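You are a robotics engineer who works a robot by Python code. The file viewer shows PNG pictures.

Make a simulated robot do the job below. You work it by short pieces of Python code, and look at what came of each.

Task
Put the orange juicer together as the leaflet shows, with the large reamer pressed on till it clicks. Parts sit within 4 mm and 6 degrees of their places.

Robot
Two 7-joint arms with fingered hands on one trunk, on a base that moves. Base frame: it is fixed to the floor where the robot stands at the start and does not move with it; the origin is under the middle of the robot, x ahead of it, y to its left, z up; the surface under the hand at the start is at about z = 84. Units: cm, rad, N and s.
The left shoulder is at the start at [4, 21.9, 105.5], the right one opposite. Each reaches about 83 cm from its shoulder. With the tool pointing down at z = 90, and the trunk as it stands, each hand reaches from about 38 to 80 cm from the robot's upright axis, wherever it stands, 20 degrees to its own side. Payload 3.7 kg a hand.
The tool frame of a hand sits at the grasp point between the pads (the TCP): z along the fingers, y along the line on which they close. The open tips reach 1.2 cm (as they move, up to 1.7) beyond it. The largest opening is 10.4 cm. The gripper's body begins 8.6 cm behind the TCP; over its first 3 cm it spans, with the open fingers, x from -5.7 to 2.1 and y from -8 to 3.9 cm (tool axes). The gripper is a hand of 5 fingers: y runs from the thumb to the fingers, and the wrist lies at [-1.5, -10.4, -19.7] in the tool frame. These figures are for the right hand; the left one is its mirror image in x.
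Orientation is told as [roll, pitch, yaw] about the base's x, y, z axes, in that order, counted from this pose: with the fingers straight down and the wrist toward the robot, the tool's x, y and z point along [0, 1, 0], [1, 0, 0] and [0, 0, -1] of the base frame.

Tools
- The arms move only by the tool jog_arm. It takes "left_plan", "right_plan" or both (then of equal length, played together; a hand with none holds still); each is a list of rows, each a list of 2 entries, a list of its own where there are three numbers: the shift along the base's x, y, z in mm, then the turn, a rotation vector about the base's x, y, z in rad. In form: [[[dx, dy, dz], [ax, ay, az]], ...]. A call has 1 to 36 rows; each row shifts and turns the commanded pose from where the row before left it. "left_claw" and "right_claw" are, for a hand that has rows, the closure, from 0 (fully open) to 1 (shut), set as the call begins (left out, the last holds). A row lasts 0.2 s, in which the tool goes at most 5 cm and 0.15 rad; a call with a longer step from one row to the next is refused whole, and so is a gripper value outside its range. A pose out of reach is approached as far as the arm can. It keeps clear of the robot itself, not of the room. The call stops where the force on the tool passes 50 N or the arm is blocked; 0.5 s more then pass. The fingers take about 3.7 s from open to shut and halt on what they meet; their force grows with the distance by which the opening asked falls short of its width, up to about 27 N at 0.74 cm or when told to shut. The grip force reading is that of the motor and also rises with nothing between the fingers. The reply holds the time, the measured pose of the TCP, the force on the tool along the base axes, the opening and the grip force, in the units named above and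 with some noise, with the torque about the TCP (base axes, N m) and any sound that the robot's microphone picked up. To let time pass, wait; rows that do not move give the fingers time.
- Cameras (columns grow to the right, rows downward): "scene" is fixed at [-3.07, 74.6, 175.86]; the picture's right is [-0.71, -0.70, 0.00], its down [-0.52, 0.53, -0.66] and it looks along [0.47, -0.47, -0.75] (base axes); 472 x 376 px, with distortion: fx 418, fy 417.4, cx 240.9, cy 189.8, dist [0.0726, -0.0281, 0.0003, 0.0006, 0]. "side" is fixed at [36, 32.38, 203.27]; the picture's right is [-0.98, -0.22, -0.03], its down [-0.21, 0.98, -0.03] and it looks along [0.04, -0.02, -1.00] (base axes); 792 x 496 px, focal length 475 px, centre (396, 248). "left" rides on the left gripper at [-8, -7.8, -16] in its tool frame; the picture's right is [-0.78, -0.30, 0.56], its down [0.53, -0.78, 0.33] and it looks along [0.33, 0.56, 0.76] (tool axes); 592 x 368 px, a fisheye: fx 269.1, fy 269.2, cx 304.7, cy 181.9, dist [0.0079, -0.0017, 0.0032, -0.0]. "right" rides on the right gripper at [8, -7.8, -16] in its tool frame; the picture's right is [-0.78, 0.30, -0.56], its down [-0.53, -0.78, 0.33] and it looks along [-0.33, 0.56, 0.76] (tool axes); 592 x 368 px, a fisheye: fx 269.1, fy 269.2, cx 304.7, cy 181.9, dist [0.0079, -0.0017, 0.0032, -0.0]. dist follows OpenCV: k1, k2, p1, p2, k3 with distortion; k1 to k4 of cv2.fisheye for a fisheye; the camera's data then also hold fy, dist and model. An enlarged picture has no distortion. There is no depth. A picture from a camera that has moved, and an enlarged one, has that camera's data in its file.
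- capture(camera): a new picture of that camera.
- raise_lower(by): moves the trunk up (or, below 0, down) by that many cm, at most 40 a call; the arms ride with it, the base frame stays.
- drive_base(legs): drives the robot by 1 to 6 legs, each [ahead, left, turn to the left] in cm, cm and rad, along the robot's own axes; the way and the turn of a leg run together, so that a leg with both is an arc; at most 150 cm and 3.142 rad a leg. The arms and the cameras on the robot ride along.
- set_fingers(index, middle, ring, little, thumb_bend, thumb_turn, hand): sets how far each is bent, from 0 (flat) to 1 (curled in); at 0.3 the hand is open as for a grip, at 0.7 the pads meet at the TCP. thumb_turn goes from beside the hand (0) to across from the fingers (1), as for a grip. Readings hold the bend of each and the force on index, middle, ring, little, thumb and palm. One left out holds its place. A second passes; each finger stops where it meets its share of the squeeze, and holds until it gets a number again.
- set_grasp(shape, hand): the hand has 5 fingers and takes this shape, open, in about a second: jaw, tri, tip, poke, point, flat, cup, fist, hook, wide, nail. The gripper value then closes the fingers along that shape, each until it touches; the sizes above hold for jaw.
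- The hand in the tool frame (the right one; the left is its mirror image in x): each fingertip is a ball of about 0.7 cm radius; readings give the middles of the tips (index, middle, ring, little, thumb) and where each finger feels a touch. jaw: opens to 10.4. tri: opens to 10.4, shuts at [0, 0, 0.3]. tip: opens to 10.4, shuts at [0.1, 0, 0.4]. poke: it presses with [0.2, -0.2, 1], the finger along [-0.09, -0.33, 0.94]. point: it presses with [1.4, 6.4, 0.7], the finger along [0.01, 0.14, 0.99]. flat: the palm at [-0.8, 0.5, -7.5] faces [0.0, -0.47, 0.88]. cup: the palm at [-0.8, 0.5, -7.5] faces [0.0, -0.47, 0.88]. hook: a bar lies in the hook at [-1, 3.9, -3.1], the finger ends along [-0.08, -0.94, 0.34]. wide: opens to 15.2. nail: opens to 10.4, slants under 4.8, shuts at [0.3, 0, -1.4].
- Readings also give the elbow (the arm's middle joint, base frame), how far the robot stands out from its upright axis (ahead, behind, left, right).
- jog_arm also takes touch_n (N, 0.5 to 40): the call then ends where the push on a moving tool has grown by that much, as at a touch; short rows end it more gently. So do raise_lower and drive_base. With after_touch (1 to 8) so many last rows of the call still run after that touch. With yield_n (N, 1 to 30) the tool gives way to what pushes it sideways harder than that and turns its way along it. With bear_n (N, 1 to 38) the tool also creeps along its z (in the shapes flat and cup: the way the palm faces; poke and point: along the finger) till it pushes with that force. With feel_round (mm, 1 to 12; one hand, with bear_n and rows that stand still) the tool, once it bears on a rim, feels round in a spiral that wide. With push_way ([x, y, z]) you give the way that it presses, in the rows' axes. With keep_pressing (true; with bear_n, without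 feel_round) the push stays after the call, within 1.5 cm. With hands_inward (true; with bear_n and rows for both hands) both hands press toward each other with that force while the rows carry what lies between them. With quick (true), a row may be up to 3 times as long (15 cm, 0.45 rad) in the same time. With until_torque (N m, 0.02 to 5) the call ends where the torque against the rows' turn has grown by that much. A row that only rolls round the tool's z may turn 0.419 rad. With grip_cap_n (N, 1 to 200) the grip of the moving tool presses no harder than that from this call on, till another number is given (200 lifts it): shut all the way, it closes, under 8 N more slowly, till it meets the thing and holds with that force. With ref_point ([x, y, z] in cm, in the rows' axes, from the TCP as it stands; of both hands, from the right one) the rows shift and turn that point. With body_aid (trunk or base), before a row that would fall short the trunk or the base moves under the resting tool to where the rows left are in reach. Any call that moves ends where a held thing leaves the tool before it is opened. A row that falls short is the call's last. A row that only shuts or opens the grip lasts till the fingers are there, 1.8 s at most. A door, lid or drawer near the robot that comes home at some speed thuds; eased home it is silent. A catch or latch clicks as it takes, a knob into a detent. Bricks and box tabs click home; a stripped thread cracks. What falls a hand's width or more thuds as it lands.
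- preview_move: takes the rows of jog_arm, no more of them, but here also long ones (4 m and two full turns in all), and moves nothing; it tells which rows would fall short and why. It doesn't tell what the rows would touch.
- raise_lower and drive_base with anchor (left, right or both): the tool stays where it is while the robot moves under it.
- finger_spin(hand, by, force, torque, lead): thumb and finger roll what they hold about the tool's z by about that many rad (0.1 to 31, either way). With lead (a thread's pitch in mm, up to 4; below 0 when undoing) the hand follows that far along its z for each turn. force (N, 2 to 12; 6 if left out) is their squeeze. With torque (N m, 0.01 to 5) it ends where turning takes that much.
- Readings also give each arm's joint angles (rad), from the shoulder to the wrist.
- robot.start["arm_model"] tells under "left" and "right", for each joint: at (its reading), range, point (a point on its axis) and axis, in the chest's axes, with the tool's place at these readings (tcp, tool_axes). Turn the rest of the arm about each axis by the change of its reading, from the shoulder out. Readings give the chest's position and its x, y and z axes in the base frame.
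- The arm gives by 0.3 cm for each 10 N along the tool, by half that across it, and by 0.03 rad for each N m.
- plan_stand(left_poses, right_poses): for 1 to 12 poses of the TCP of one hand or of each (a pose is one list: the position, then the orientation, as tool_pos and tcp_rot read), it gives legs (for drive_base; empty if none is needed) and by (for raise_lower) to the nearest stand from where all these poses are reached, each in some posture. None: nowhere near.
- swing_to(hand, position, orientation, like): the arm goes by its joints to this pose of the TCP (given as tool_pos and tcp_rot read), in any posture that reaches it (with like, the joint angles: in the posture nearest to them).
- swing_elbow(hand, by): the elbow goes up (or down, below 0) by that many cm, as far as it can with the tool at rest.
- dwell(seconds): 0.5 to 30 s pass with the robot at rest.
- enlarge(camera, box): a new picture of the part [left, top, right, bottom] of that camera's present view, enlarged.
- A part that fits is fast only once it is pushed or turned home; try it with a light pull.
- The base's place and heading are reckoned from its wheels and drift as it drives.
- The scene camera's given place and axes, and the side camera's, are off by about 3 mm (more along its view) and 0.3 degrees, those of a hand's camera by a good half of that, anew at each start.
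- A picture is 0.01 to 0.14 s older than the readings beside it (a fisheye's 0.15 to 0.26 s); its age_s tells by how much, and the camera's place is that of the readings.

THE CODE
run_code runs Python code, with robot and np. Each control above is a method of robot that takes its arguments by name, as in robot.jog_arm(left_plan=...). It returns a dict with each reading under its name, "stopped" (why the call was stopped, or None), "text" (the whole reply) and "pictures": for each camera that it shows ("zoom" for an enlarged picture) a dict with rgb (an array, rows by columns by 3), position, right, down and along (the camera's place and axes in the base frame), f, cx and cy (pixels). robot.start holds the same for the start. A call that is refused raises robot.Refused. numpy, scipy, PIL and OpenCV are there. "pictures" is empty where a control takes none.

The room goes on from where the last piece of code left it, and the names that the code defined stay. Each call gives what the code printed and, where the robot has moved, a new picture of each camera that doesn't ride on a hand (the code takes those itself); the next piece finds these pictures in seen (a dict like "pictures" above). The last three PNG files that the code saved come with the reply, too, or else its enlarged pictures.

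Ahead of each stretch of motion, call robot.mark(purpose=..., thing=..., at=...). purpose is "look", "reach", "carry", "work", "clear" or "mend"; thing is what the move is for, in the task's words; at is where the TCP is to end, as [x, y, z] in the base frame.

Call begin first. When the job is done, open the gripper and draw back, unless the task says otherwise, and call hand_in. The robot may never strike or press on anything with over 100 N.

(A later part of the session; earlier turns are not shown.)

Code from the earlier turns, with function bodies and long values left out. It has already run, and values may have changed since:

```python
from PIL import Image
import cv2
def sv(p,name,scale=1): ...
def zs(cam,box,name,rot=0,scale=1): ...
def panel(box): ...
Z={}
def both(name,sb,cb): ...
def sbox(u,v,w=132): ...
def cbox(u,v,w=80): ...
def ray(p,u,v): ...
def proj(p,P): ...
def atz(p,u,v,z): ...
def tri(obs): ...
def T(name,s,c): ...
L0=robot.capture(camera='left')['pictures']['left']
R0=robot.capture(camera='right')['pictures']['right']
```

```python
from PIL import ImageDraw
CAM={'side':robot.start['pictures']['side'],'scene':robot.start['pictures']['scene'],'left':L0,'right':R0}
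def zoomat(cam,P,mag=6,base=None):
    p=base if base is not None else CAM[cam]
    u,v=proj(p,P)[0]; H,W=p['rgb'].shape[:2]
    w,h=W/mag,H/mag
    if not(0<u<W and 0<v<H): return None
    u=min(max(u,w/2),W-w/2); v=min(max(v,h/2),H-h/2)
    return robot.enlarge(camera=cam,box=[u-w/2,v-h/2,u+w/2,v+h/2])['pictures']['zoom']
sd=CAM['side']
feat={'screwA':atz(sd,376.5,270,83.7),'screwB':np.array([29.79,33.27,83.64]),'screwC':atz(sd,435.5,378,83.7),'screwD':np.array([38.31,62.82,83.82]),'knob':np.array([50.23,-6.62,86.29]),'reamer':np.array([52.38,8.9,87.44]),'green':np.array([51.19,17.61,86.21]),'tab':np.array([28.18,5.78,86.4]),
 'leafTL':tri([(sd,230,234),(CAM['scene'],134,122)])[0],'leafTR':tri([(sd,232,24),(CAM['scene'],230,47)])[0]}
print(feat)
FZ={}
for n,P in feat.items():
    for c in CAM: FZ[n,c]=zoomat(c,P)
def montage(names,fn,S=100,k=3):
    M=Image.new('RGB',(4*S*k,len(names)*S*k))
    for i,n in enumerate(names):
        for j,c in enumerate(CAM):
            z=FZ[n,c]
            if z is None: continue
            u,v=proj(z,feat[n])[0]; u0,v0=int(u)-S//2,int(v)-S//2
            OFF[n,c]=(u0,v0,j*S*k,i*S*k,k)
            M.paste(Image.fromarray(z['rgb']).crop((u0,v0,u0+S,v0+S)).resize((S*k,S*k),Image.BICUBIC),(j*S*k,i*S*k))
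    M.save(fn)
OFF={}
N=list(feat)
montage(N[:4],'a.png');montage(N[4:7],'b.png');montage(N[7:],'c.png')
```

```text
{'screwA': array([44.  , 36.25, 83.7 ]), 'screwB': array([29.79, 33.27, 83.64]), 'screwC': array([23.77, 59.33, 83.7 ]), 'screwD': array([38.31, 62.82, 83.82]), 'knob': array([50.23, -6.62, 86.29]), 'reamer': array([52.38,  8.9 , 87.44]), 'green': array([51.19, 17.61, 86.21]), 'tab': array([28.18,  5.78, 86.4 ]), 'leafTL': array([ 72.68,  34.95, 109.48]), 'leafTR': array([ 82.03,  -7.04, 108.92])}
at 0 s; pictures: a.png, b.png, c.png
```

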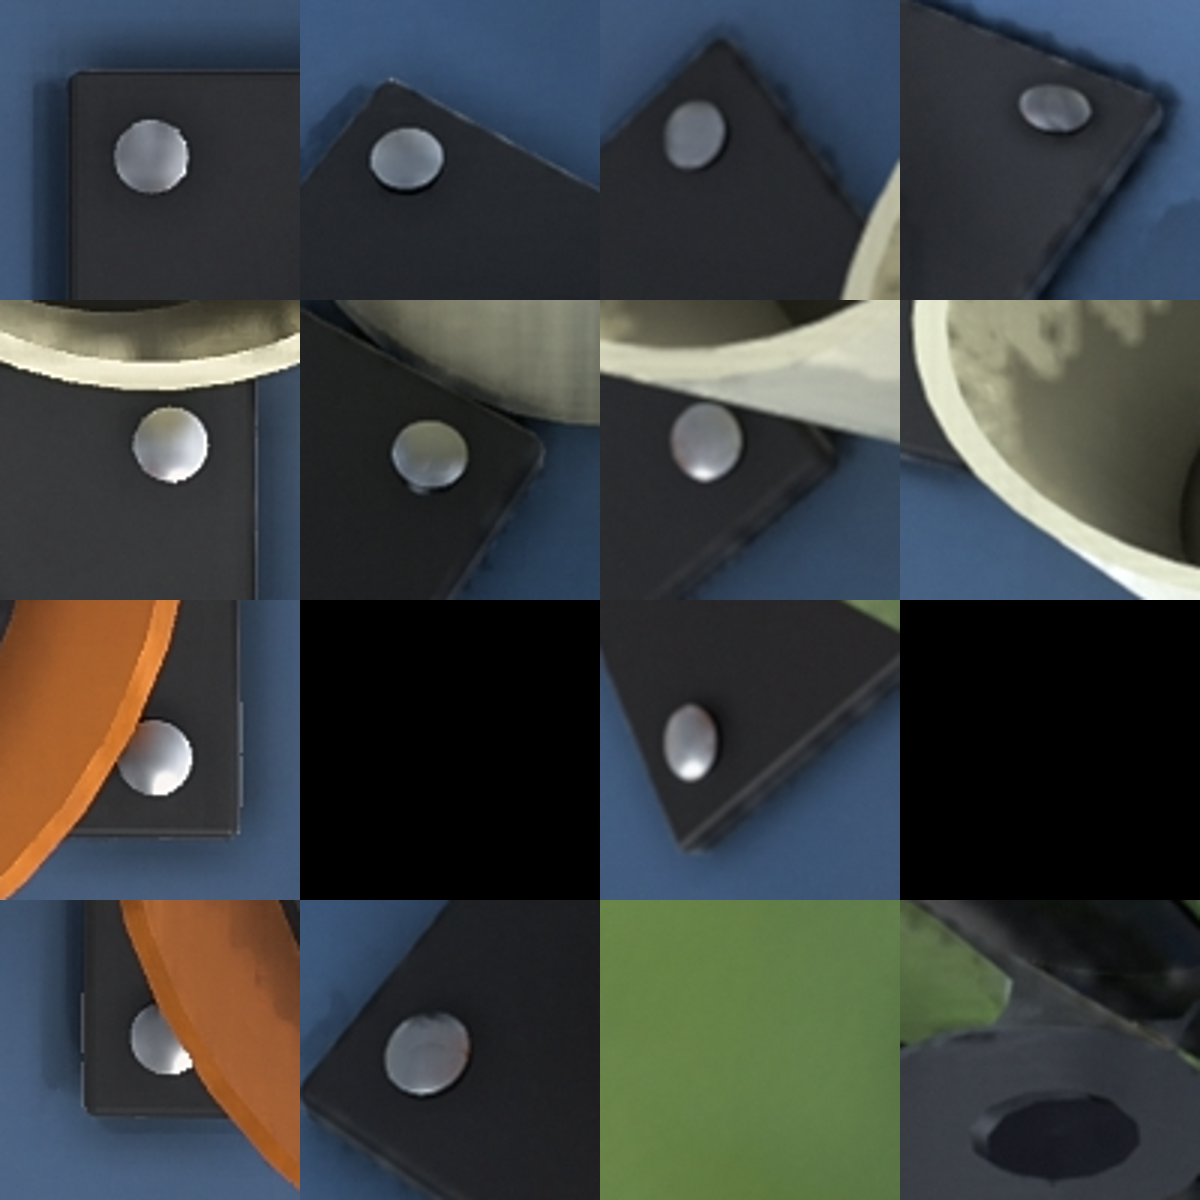

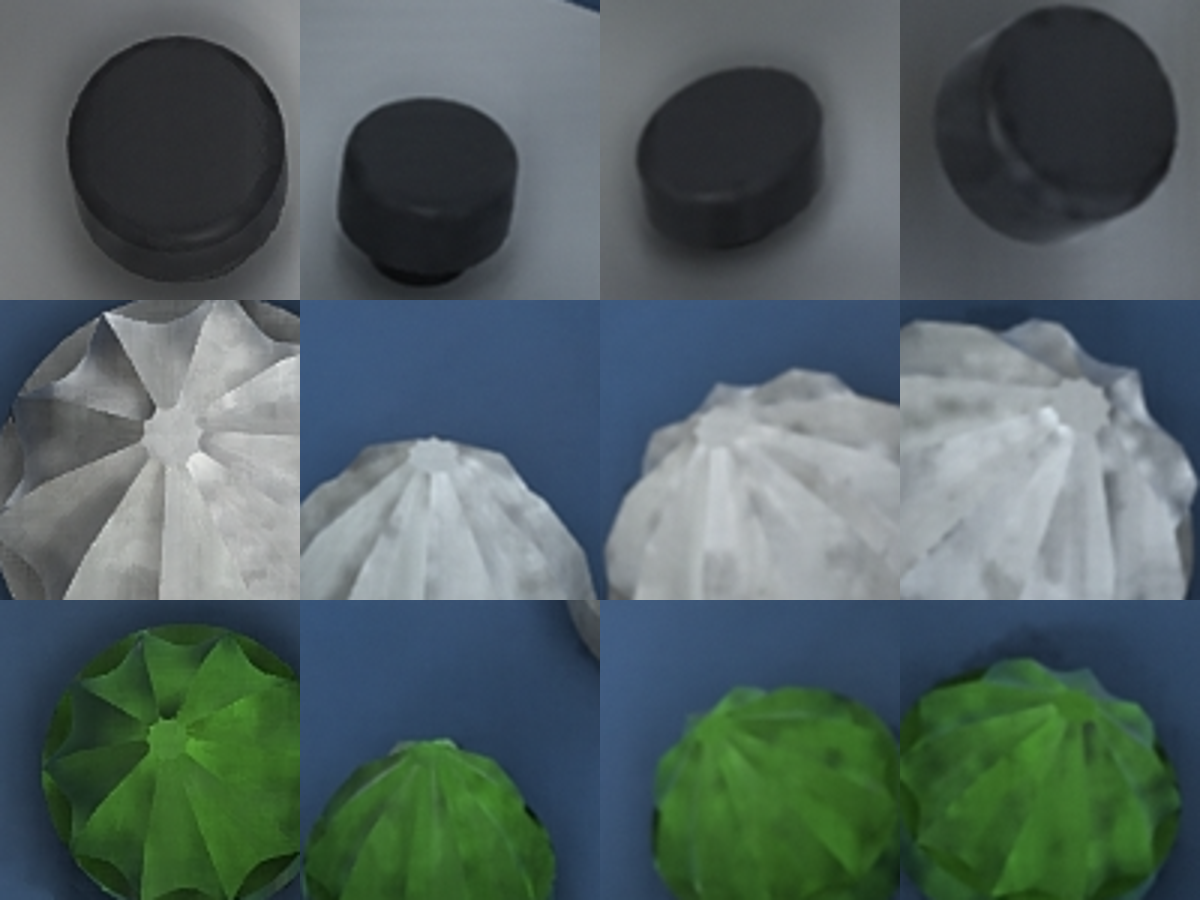

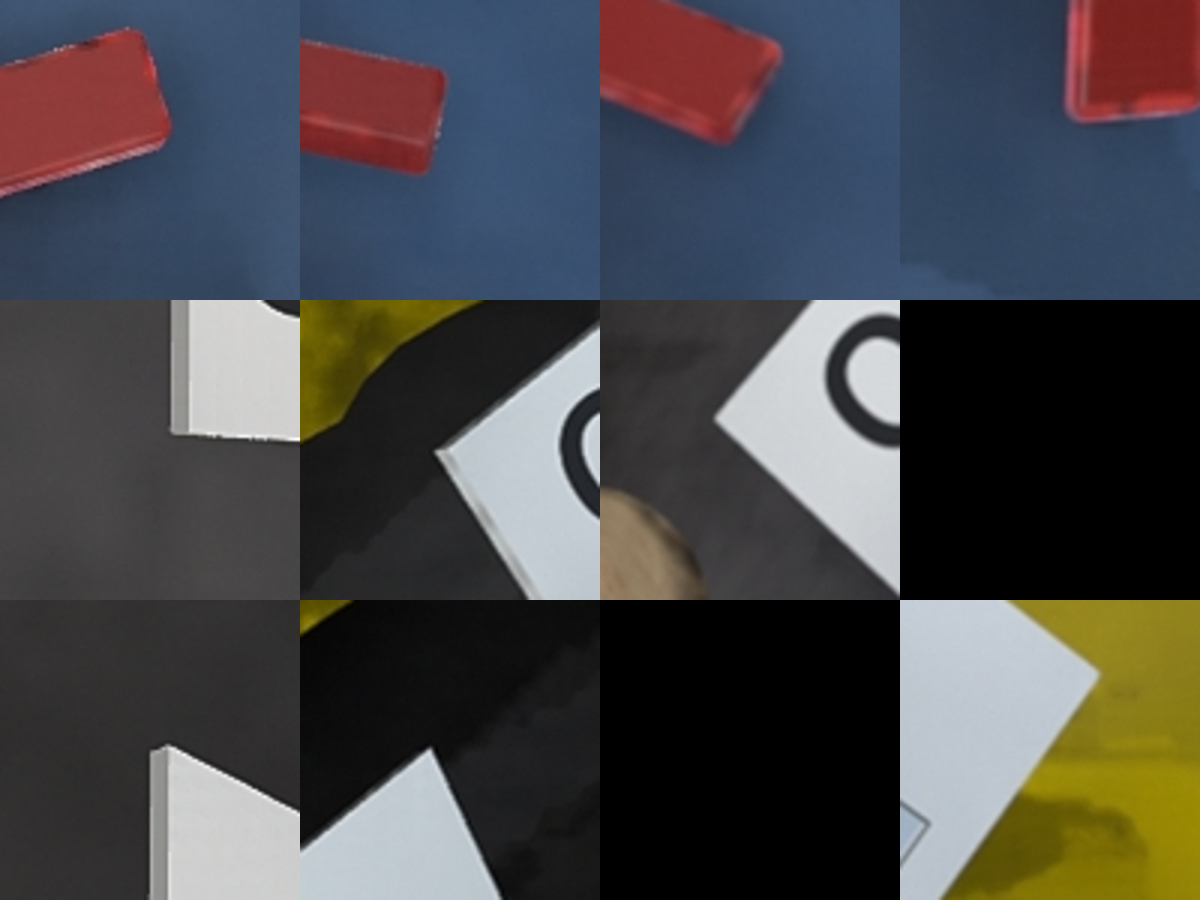

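```python
from scipy.optimize import least_squares
from scipy.spatial.transform import Rotation as Rot
pk={('screwA','side'):(152,157),('screwA','scene'):(407,158),('screwA','left'):(695,135),('screwA','right'):(1055,108),
('screwB','side'):(170,444),('screwB','scene'):(430,453),('screwB','left'):(706,442),
('screwC','side'):(155,757),('screwC','left'):(691,742),('screwD','side'):(168,1038),('screwD','scene'):(427,1054),
('knob','side'):(176,143),('knob','scene'):(429,157),('knob','left'):(730,133),('knob','right'):(1082,104),
('reamer','side'):(173,434),('reamer','scene'):(433,456),('reamer','left'):(724,428),('reamer','right'):(1080,405),
('green','side'):(168,740),('green','scene'):(428,752),('green','left'):(716,725),('green','right'):(1074,708),
('tab','side'):(168,138),('tab','scene'):(432,143),('tab','left'):(724,133),('tab','right'):(1080,112),
('leafTL','side'):(189,435),('leafTL','scene'):(447,453),('leafTL','left'):(714,418),
('leafTR','side'):(168,745),('leafTR','scene'):(431,748),('leafTR','right'):(1101,675)}
OBS=[]
for (n,c),(x,y) in pk.items():
    u0,v0,X0,Y0,k=OFF[n,c]
    o,d=ray(FZ[n,c],u0+(x-X0+.5)/k-.5,v0+(y-Y0+.5)/k-.5)
    OBS.append((n,c,o,d))
a,b=Z['motor'];k=376/496
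OBS.append(('shaft','side',*ray(a,391,328)));OBS.append(('shaft','scene',*ray(b,(1076-792+.5)*k-.5,110.5*k-.5)))
feat['shaft']=np.array([32.73,53.92,105.37])
N=list(feat); CN=list(CAM)
def res(x):
    r=[]
    for i,c in enumerate(CN):
        s=1 if i<2 else .6
        r+=list(x[6*i:6*i+3]/(0.3*s))+list(x[6*i+3:6*i+6]/(0.0045*s))
    for n,c,o,d in OBS:
        i=CN.index(c);j=N.index(n)
        P=x[24+3*j:27+3*j]; dd=Rot.from_rotvec(x[6*i+3:6*i+6]).apply(d); e=P-o-x[6*i:6*i+3]
        r+=list(np.cross(e/np.linalg.norm(e),dd)/(0.0004 if i<2 else 0.0012))
    return np.array(r)
x0=np.r_[np.zeros(24),np.concatenate([feat[n] for n in N])]
S=least_squares(res,x0); print(S.cost)
cov=np.linalg.inv(S.jac.T@S.jac)
for i,c in enumerate(CN): print(c,S.x[6*i:6*i+3],np.degrees(S.x[6*i+3:6*i+6]))
for j,n in enumerate(N): print(n,S.x[24+3*j:27+3*j],np.sqrt(np.diag(cov))[24+3*j:27+3*j])
for n in N[:7]:
    z=FZ[n,'left']; print(z['position'],z['along'],z['f'],z['cx'])
```

```text
5.3514925822226065
side [0.2  0.07 0.12] [ 0.08 -0.04 -0.03]
scene [-0.08 -0.2   0.04] [-0.22 -0.22 -0.08]
left [ 0.08 -0.01 -0.07] [-0.07 -0.03  0.06]
right [-0.12  0.06  0.01] [ 0.09  0.08 -0.05]
screwA [44.19 36.48 84.85] [0.2  0.17 0.31]
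screwB [29.89 33.3  84.88] [0.17 0.16 0.32]
screwC [24.11 59.36 84.88] [0.18 0.22 0.37]
screwD [38.41 62.56 84.82] [0.2  0.21 0.34]
knob [50.08 -6.13 87.65] [0.22 0.21 0.34]
reamer [52.29  9.09 88.65] [0.22 0.17 0.32]
green [51.12 17.77 87.51] [0.21 0.16 0.31]
tab [28.35  6.06 87.76] [0.17 0.17 0.33]
leafTL [ 72.25  34.8  110.48] [0.25 0.17 0.24]
leafTR [ 81.43  -6.42 110.42] [0.31 0.22 0.27]
shaft [ 32.84  53.77 106.15] [0.16 0.17 0.25]
[ 11.45  14.33 142.71] [ 0.56  0.33 -0.76] 1561.5 151.6
[ 11.45  14.33 142.71] [ 0.56  0.33 -0.76] 1461.8 -26.1
[ 11.45  14.33 142.71] [ 0.56  0.33 -0.76] 1402.2 426.7
[ 11.45  14.33 142.71] [ 0.56  0.33 -0.76] 1456.7 558.3
[ 11.45  14.33 142.71] [ 0.56  0.33 -0.76] 1010.4 -387.1
[ 11.45  14.33 142.71] [ 0.56  0.33 -0.76] 1325.5 -214.0
[ 11.45  14.33 142.71] [ 0.56  0.33 -0.76] 1453.2 -100.3
at 0 s; pictures: none, as the robot has not moved
```

```python
COR={}
for i,c in enumerate(CN):
    p=CAM[c]; A=np.array([p['right'],p['down'],p['along']])
    COR[c]=(A@S.x[6*i:6*i+3],A@S.x[6*i+3:6*i+6])
def fix(p,c):
    q=dict(p);A=np.array([p['right'],p['down'],p['along']])
    q['position']=np.array(p['position'])+A.T@COR[c][0]
    R=Rot.from_rotvec(A.T@COR[c][1])
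    for k in('right','down','along'): q[k]=R.apply(np.array(p[k]))
    return q
FP={n:S.x[24+3*j:27+3*j].copy() for j,n in enumerate(N)}
ZR=dict(Z)
Z={n:(fix(a,'side'),fix(b,'scene')) for n,(a,b) in ZR.items()}
def circ(name,pts,z):
    P=np.array([atz(Z[name][0],u,v,z) for u,v in pts])[:,:2]
    s=np.linalg.lstsq(np.c_[2*P,np.ones(len(P))],(P**2).sum(1),rcond=None)[0]
    return s[:2],round(float(np.sqrt(s[2]+s[0]**2+s[1]**2)),2)
print('shaft top',T('motor',(391,328),(1076,110)))
print('boss top',T('motor',(391,319),(1081,129)))
print('disc top',T('motor',(392,308),(1087,161)))
print('red tab',T('motor',(534,306),(1195,225)))
j=T('jug',(420.5,186),(1100,162));print('jug rim centre',j,circ('jug',[(290,186),(551,186),(420,56),(420,317)],j[0][2]))
print('ring',circ('jug',[(138,455),(382,455),(260,334)],85.2),circ('jug',[(149,455),(371,455),(260,344)],85.2))
b=T('bowl',(397.5,270),(1087,196));print('bowl rim centre',b,circ('bowl',[(226,270),(569,270),(397,97),(397,443)],b[0][2]),circ('bowl',[(237,270),(558,270),(397,108),(397,432)],b[0][2]))
b=T('bowl',(425.5,253.5),(1117,276));print('bowl tube centre',b,circ('bowl',[(385,253),(466,253),(425,212),(425,295)],b[0][2]),circ('bowl',[(394,253),(457,253),(425,222),(425,286)],b[0][2]))
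s=T('strainer',(383,250),(1081,246));print('strainer',s,circ('strainer',[(244,250),(523,250),(383,111),(383,388)],s[0][2]),circ('strainer',[(280,250),(485,250),(383,148),(383,352)],s[0][2]))
print('strainer tab end',T('strainer',(593,168),(1339,272)),T('strainer',(601,204),(1334,307)))
l=T('lid',(393,246),(1106,248));print('lid',l,circ('lid',[(207,246),(579,246),(393,62),(393,431)],l[0][2]),'knob',circ('lid',[(354,225),(427,225),(390,189)],87.6))
print('reamer',circ('reamer',[(331,159),(471,159),(401,88)],85.0))
print('disc',circ('motor',[(268,306),(517,306),(392,432)],101.6),'motor',circ('motor',[(221,300),(564,300),(392,472)],100.5))
d=FP['screwB']-FP['screwC'];print(np.degrees(np.arctan2(d[1],d[0]))); d=FP['screwA']-FP['screwD'];print(np.degrees(np.arctan2(d[1],d[0])))
hz=fix(zoomat('right',[58,48,87],5),'right'); sv(hz,'a.png',2)
hz2=fix(zoomat('left',[52.3,9,86],6),'left'); sv(hz2,'b.png',2)
hz3=fix(zoomat('left',[50,-6,86],6),'left'); sv(hz3,'c.png',2)
```

```text
shaft top (array([ 32.84,  53.76, 106.15]), [0.02, 0.02])
boss top (array([ 32.83,  53.75, 104.55]), [0.01, 0.01])
disc top (array([ 32.78,  53.85, 101.95]), [0.04, 0.04])
red tab (array([ 27.24,  52.54, 101.84]), [0.03, 0.03])
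jug rim centre (array([31.91, 27.49, 95.25]), [0.02, 0.02]) (array([31.93, 27.51]), 5.24)
ring (array([35.88, 40.13]), 5.35) (array([35.88, 40.09]), 4.87)
bowl rim centre (array([56.86, 50.63, 92.64]), [0.01, 0.01]) (array([56.87, 50.61]), 7.64) (array([56.87, 50.61]), 7.15)
bowl tube centre (array([56.79, 50.51, 87.05]), [0.01, 0.01]) (array([56.79, 50.5 ]), 1.91) (array([56.78, 50.53]), 1.48)
strainer (array([36.53,  9.65, 87.06]), [0.01, 0.01]) (array([36.53,  9.62]), 5.7) (array([36.56,  9.66]), 4.19)
strainer tab end (array([28.96,  4.79, 87.86]), [0.04, 0.04]) (array([28.27,  6.07, 87.64]), [0.01, 0.01])
lid (array([50.11, -6.33, 84.41]), [0.01, 0.01]) (array([50.11, -6.33]), 7.85) knob (array([50.01, -6.12]), 1.5)
reamer (array([52.23,  9.15]), 2.94)
disc (array([32.8 , 53.89]), 5.02) motor (array([32.83, 53.83]), 7.0)
-77.48834471383488
-77.50220852131666
at 0 s; pictures: a.png, b.png, c.png
```

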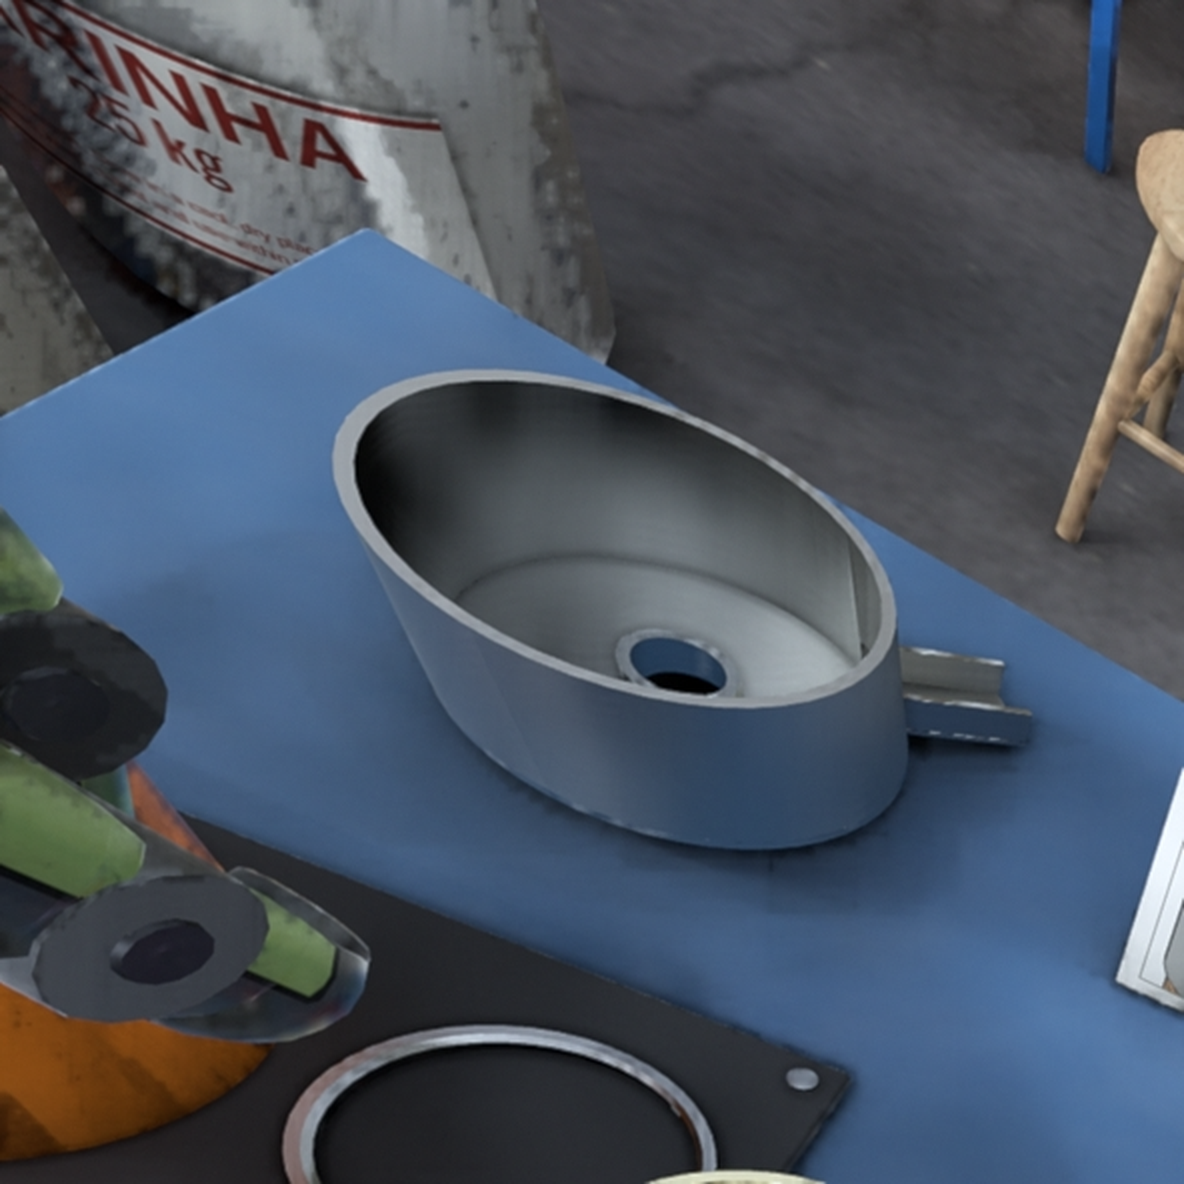

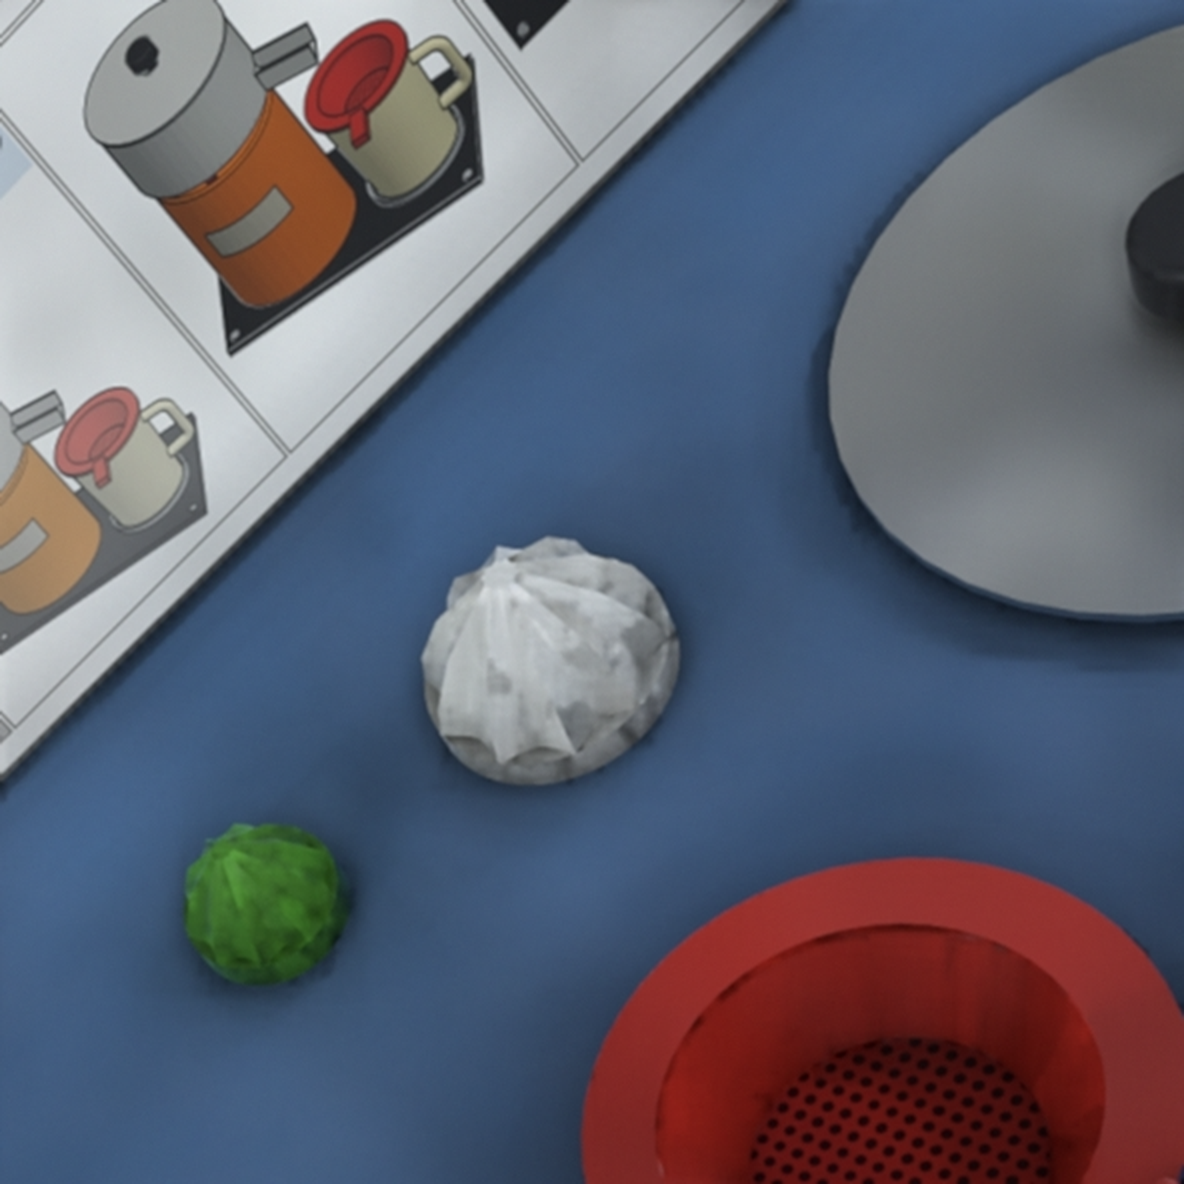

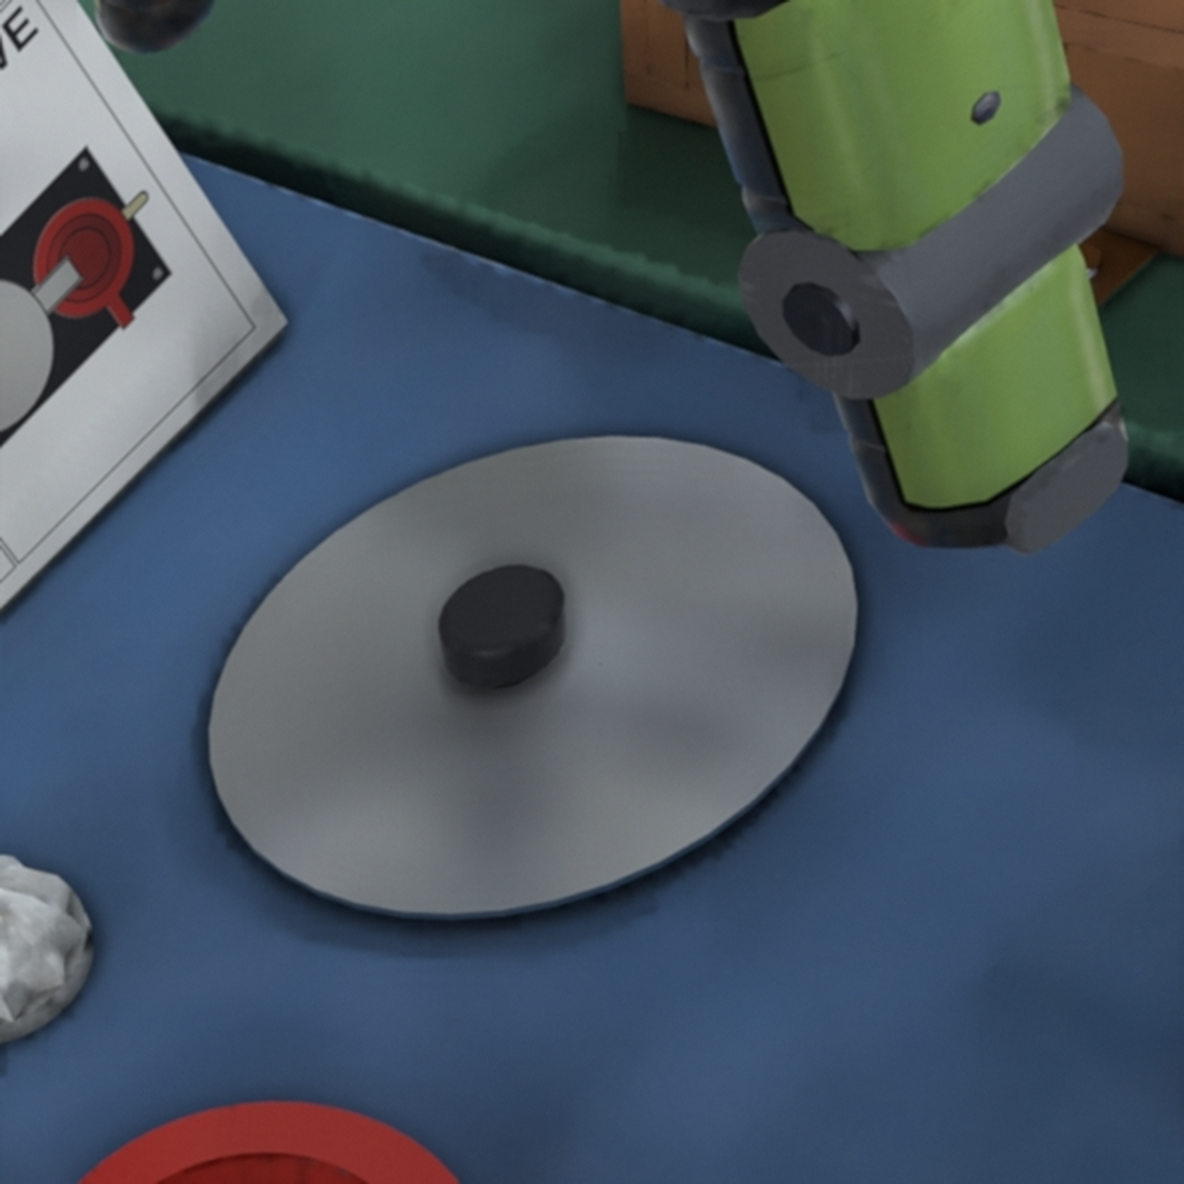

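```python
def ring3(c,r,z,n=90):
    t=np.linspace(0,2*np.pi,n); return np.c_[c[0]+r*np.cos(t),c[1]+r*np.sin(t),np.full(n,z)]
def overlay(p,curves,k=2):
    im=Image.fromarray(p['rgb']); im=im.resize((int(im.width*k),int(im.height*k)),Image.BICUBIC); d=ImageDraw.Draw(im)
    cols=['#00ff00','#ff00ff','#ffff00','#00ffff','#ff8000','#ffffff']
    for i,c in enumerate(curves):
        for u,v in (proj(p,c)+.5)*k-.5: d.ellipse([u-1,v-1,u+1,v+1],fill=cols[i%6])
    return im
def hcat(ims,fn):
    H=max(i.height for i in ims); M=Image.new('RGB',(sum(i.width for i in ims),H)); x=0
    for i in ims: M.paste(i,(x,0)); x+=i.width
    M.save(fn)
ang=lambda d: round(float(np.degrees(np.arctan2(d[1],d[0]))),1)
JUG=np.array([31.92,27.5]); RING=np.array([35.88,40.11]); BOWL=np.array([56.85,50.58]); MOT=np.array([32.83,53.77]); STR=np.array([36.54,9.64]); REA=np.array([52.28,9.1]); LID=np.array([50.06,-6.15])
h=atz(Z['jug'][0],585,77,94);print('handle',h,ang(h[:2]-JUG),np.linalg.norm(h[:2]-JUG))
s1=tri([(Z['bowl'][0],257,34),(hz,1031/2,712/2)]); s2=tri([(Z['bowl'][0],212,78),(hz,1004/2,663/2)]);print(s1,s2)
sm=(s1[0]+s2[0])/2; print('spout',ang(sm[:2]-BOWL),np.linalg.norm(sm[:2]-BOWL))
t=atz(Z['strainer'][0],597,186,87.75);print('tab',t,ang(t[:2]-STR),np.linalg.norm(t[:2]-STR))
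print(T('strainer',(508,192),(1240,252)),T('strainer',(520,226),(1234,283)))
cv=[ring3(JUG,5.24,95.25),ring3(JUG,4.85,95.25),ring3(JUG,4.6,84.1),ring3(RING,5.35,85.2),ring3(RING,4.87,85.2)]
hcat([overlay(Z['jug'][0],cv,1.3),overlay(Z['jug'][1],cv,1.8)],'a.png')
cv=[ring3(REA,2.94,84.1),ring3(REA,2.94,85.1),ring3(REA,2.9,85.8),ring3(REA,2.2,87.1)]
hcat([overlay(Z['reamer'][1],cv,5).crop((1000,350,1800,1150)),overlay(hz2,cv,5).crop((1000,1250,1800,2050))],'b.png')
cv=[ring3(LID,7.8,84.9),ring3(LID,1.5,87.6),ring3(LID,1.5,86.1),ring3(LID,.8,85.0)]
hcat([overlay(Z['lid'][1],cv,2),overlay(hz3,cv,1.5)],'c.png')
```

```text
handle [26.31 21.69 94.  ] -134.0 8.08063282049245
(array([66.94, 42.28, 86.51]), [0.04, 0.04]) (array([68.57, 44.76, 86.48]), [0.04, 0.04])
spout -32.9 12.991413527669781
tab [28.61  5.42 87.75] -152.0 8.98609540617325
(array([32.08,  6.4 , 87.7 ]), [0.0, 0.0]) (array([31.33,  7.69, 87.74]), [0.03, 0.03])
at 0 s; pictures: a.png, b.png, c.png
```

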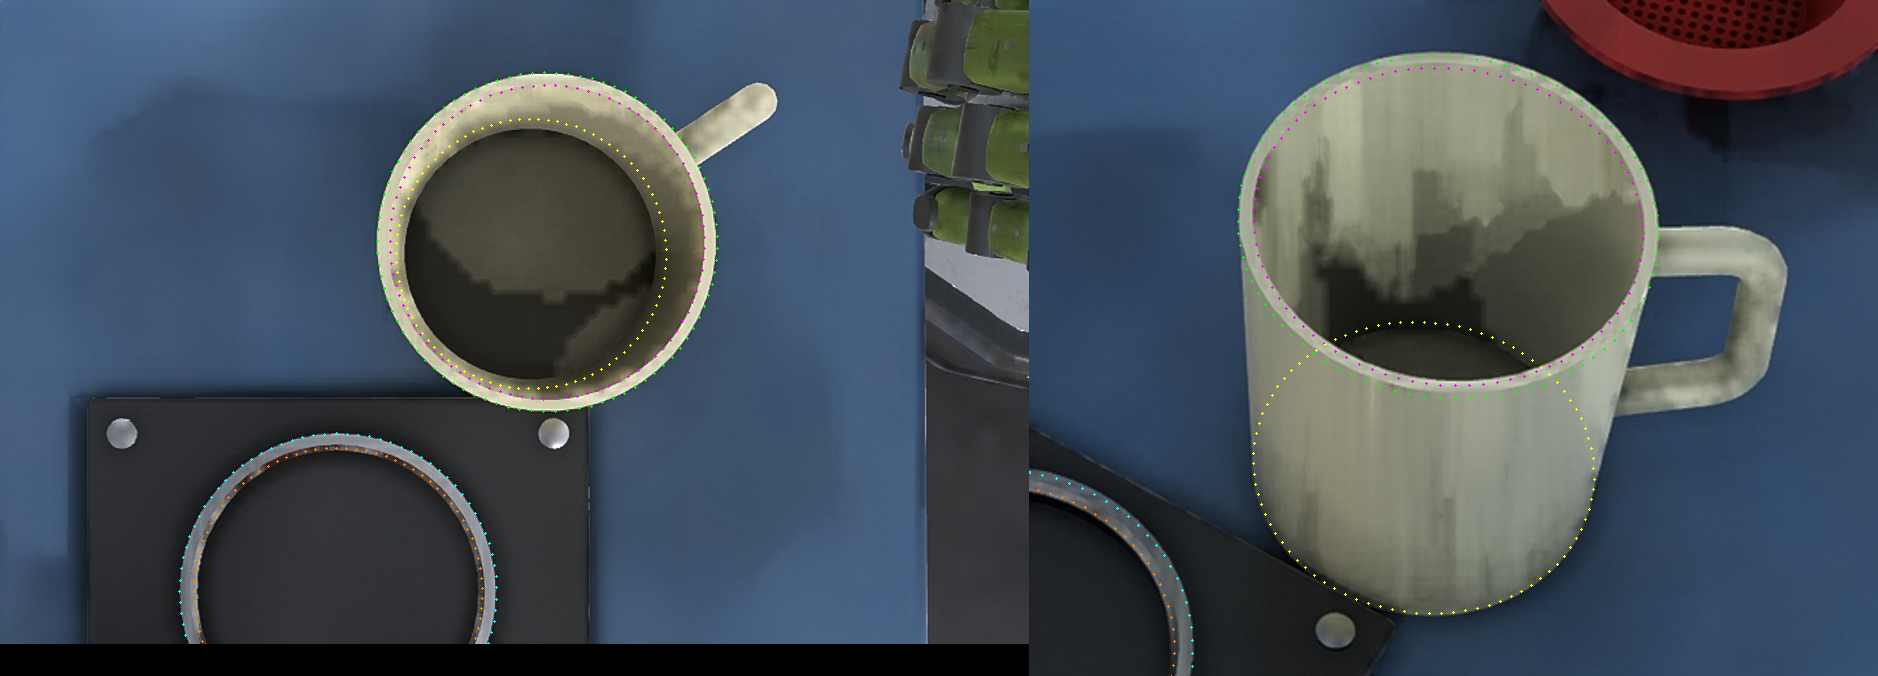

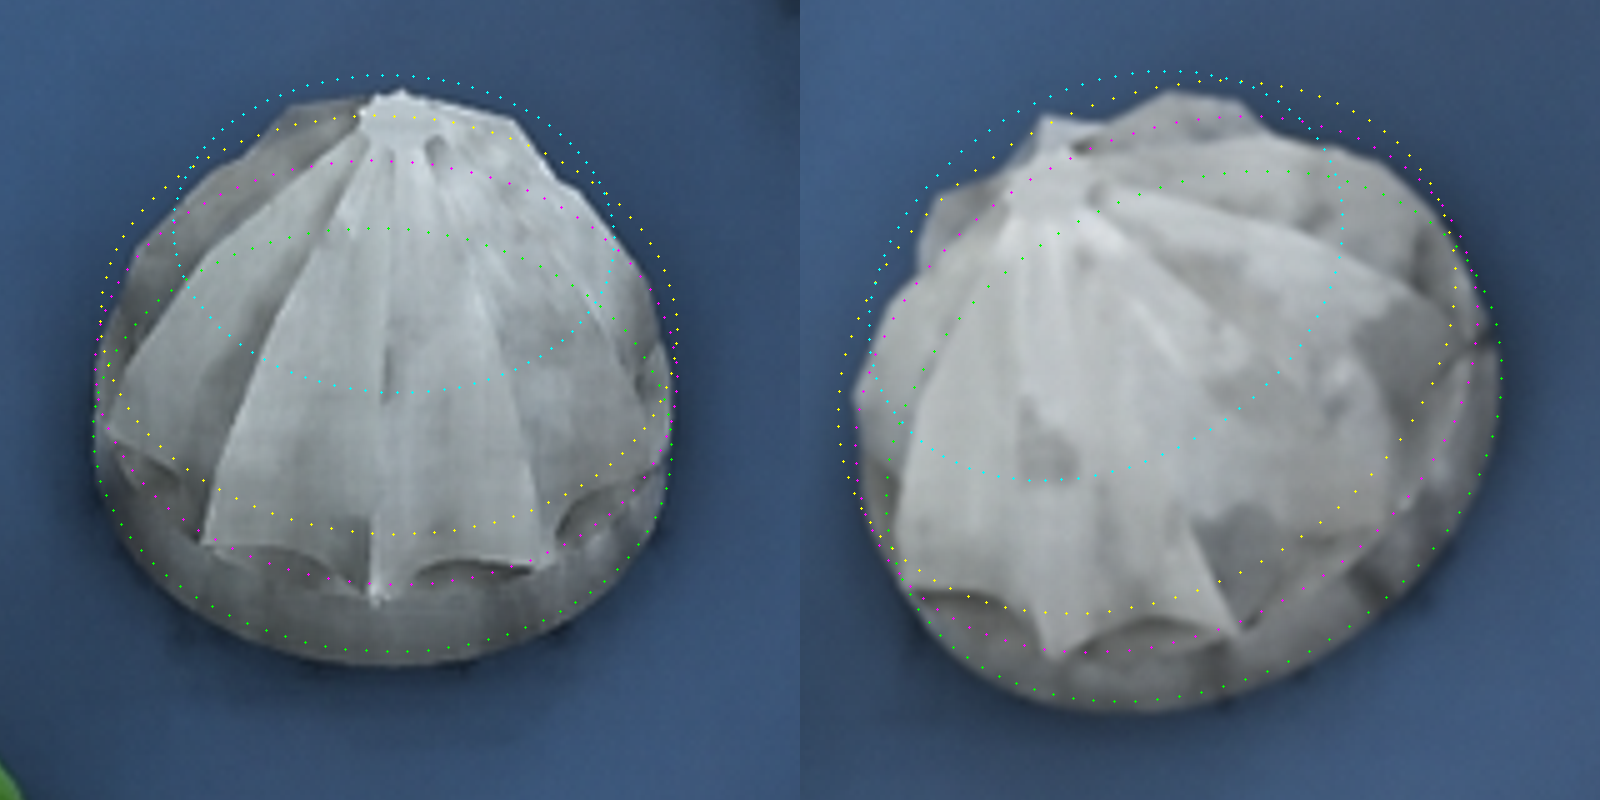

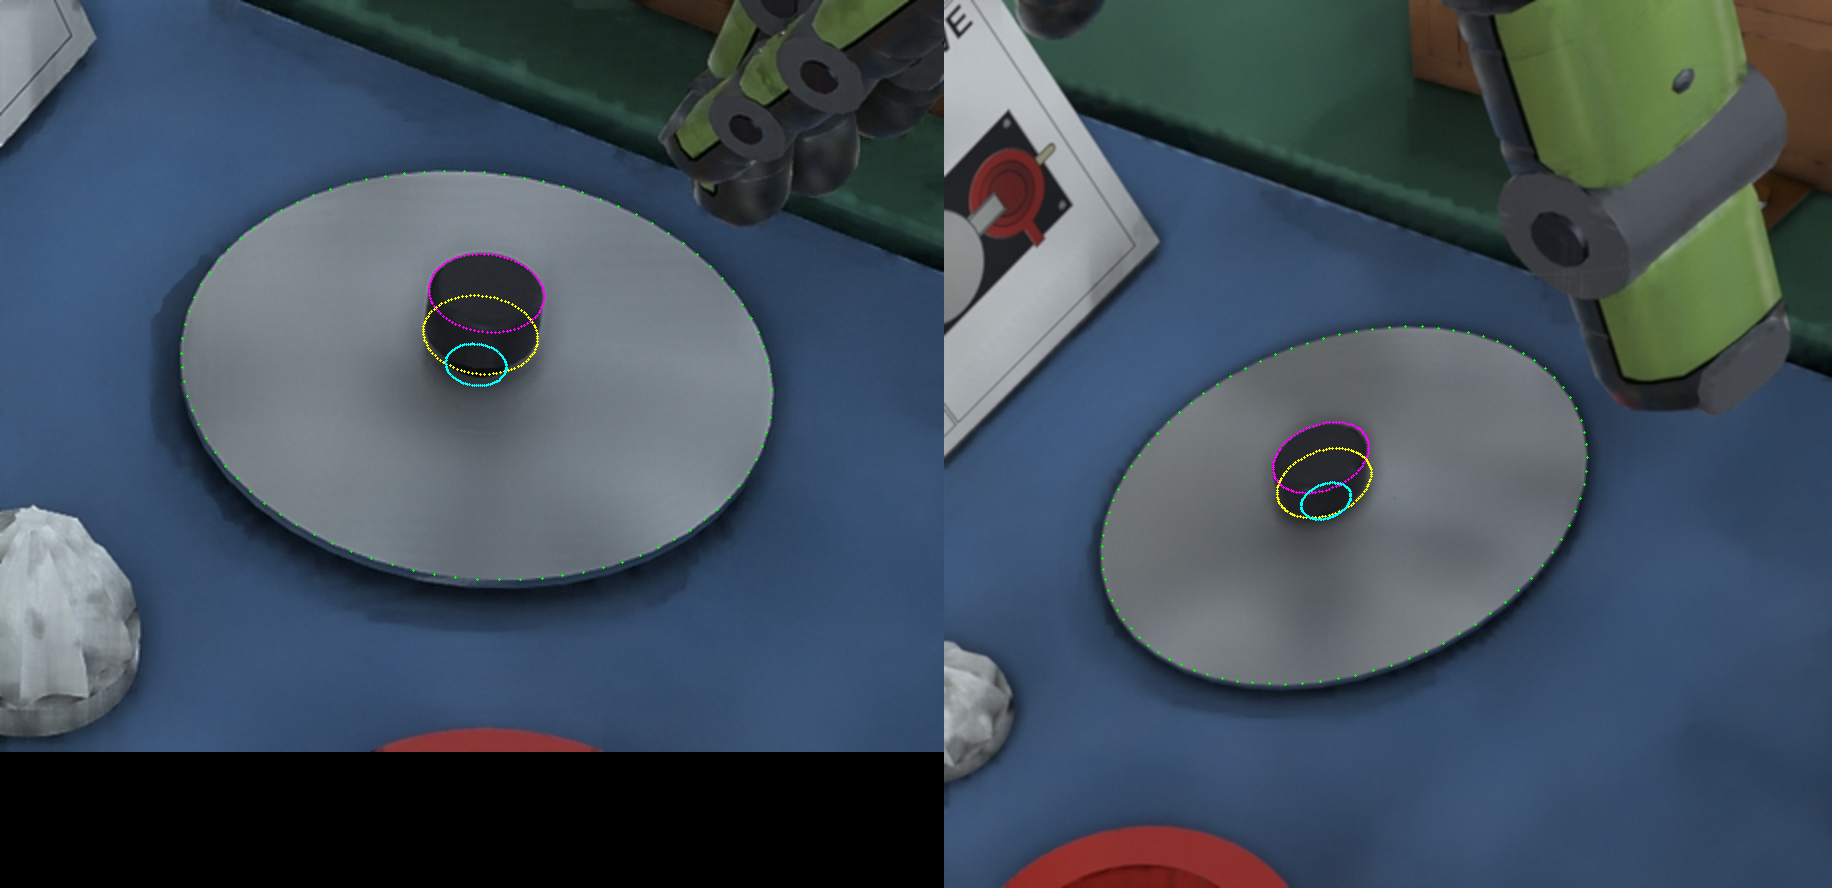

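```python
st=robot.start
R0m=np.array([[0,1,0],[1,0,0],[0,0,-1.]]).T
def Rtool(rpy): return Rot.from_euler('xyz',rpy).as_matrix()@R0m
def t2w(r,P,h='left'): return np.array(r[h+'_tool_pos'])+np.atleast_2d(P)@Rtool(r[h+'_tcp_rot']).T
def w2t(r,P,h='left'): return (np.atleast_2d(P)-np.array(r[h+'_tool_pos']))@Rtool(r[h+'_tcp_rot'])
def grid(r,h):
    return [t2w(r,[[0,y,z] for y in np.arange(-8,8.1,1) for z in np.arange(-10,2.1,1)],h),t2w(r,r[h+'_fingertips'],h),t2w(r,[[0,0,z] for z in np.arange(-10,2,.2)]+[[0,y,0] for y in np.arange(-8,8,.2)],h)]
a=fix(zoomat('left',t2w(st,[0,0,-4],'right')[0],2.2),'left')  if zoomat('left',t2w(st,[0,0,-4],'right')[0],2.2) else None
b=fix(zoomat('scene',t2w(st,[0,-1,-4],'left')[0],3.5),'scene')
c=fix(zoomat('scene',t2w(st,[0,-1,-4],'right')[0],4.5),'scene')
overlay(b,grid(st,'left'),2.5).save('a.png');overlay(c,grid(st,'right'),2.5).save('b.png')
if a: overlay(a,grid(st,'right'),2).save('c.png')
```

```text
at 0 s; pictures: a.png, b.png, c.png
```

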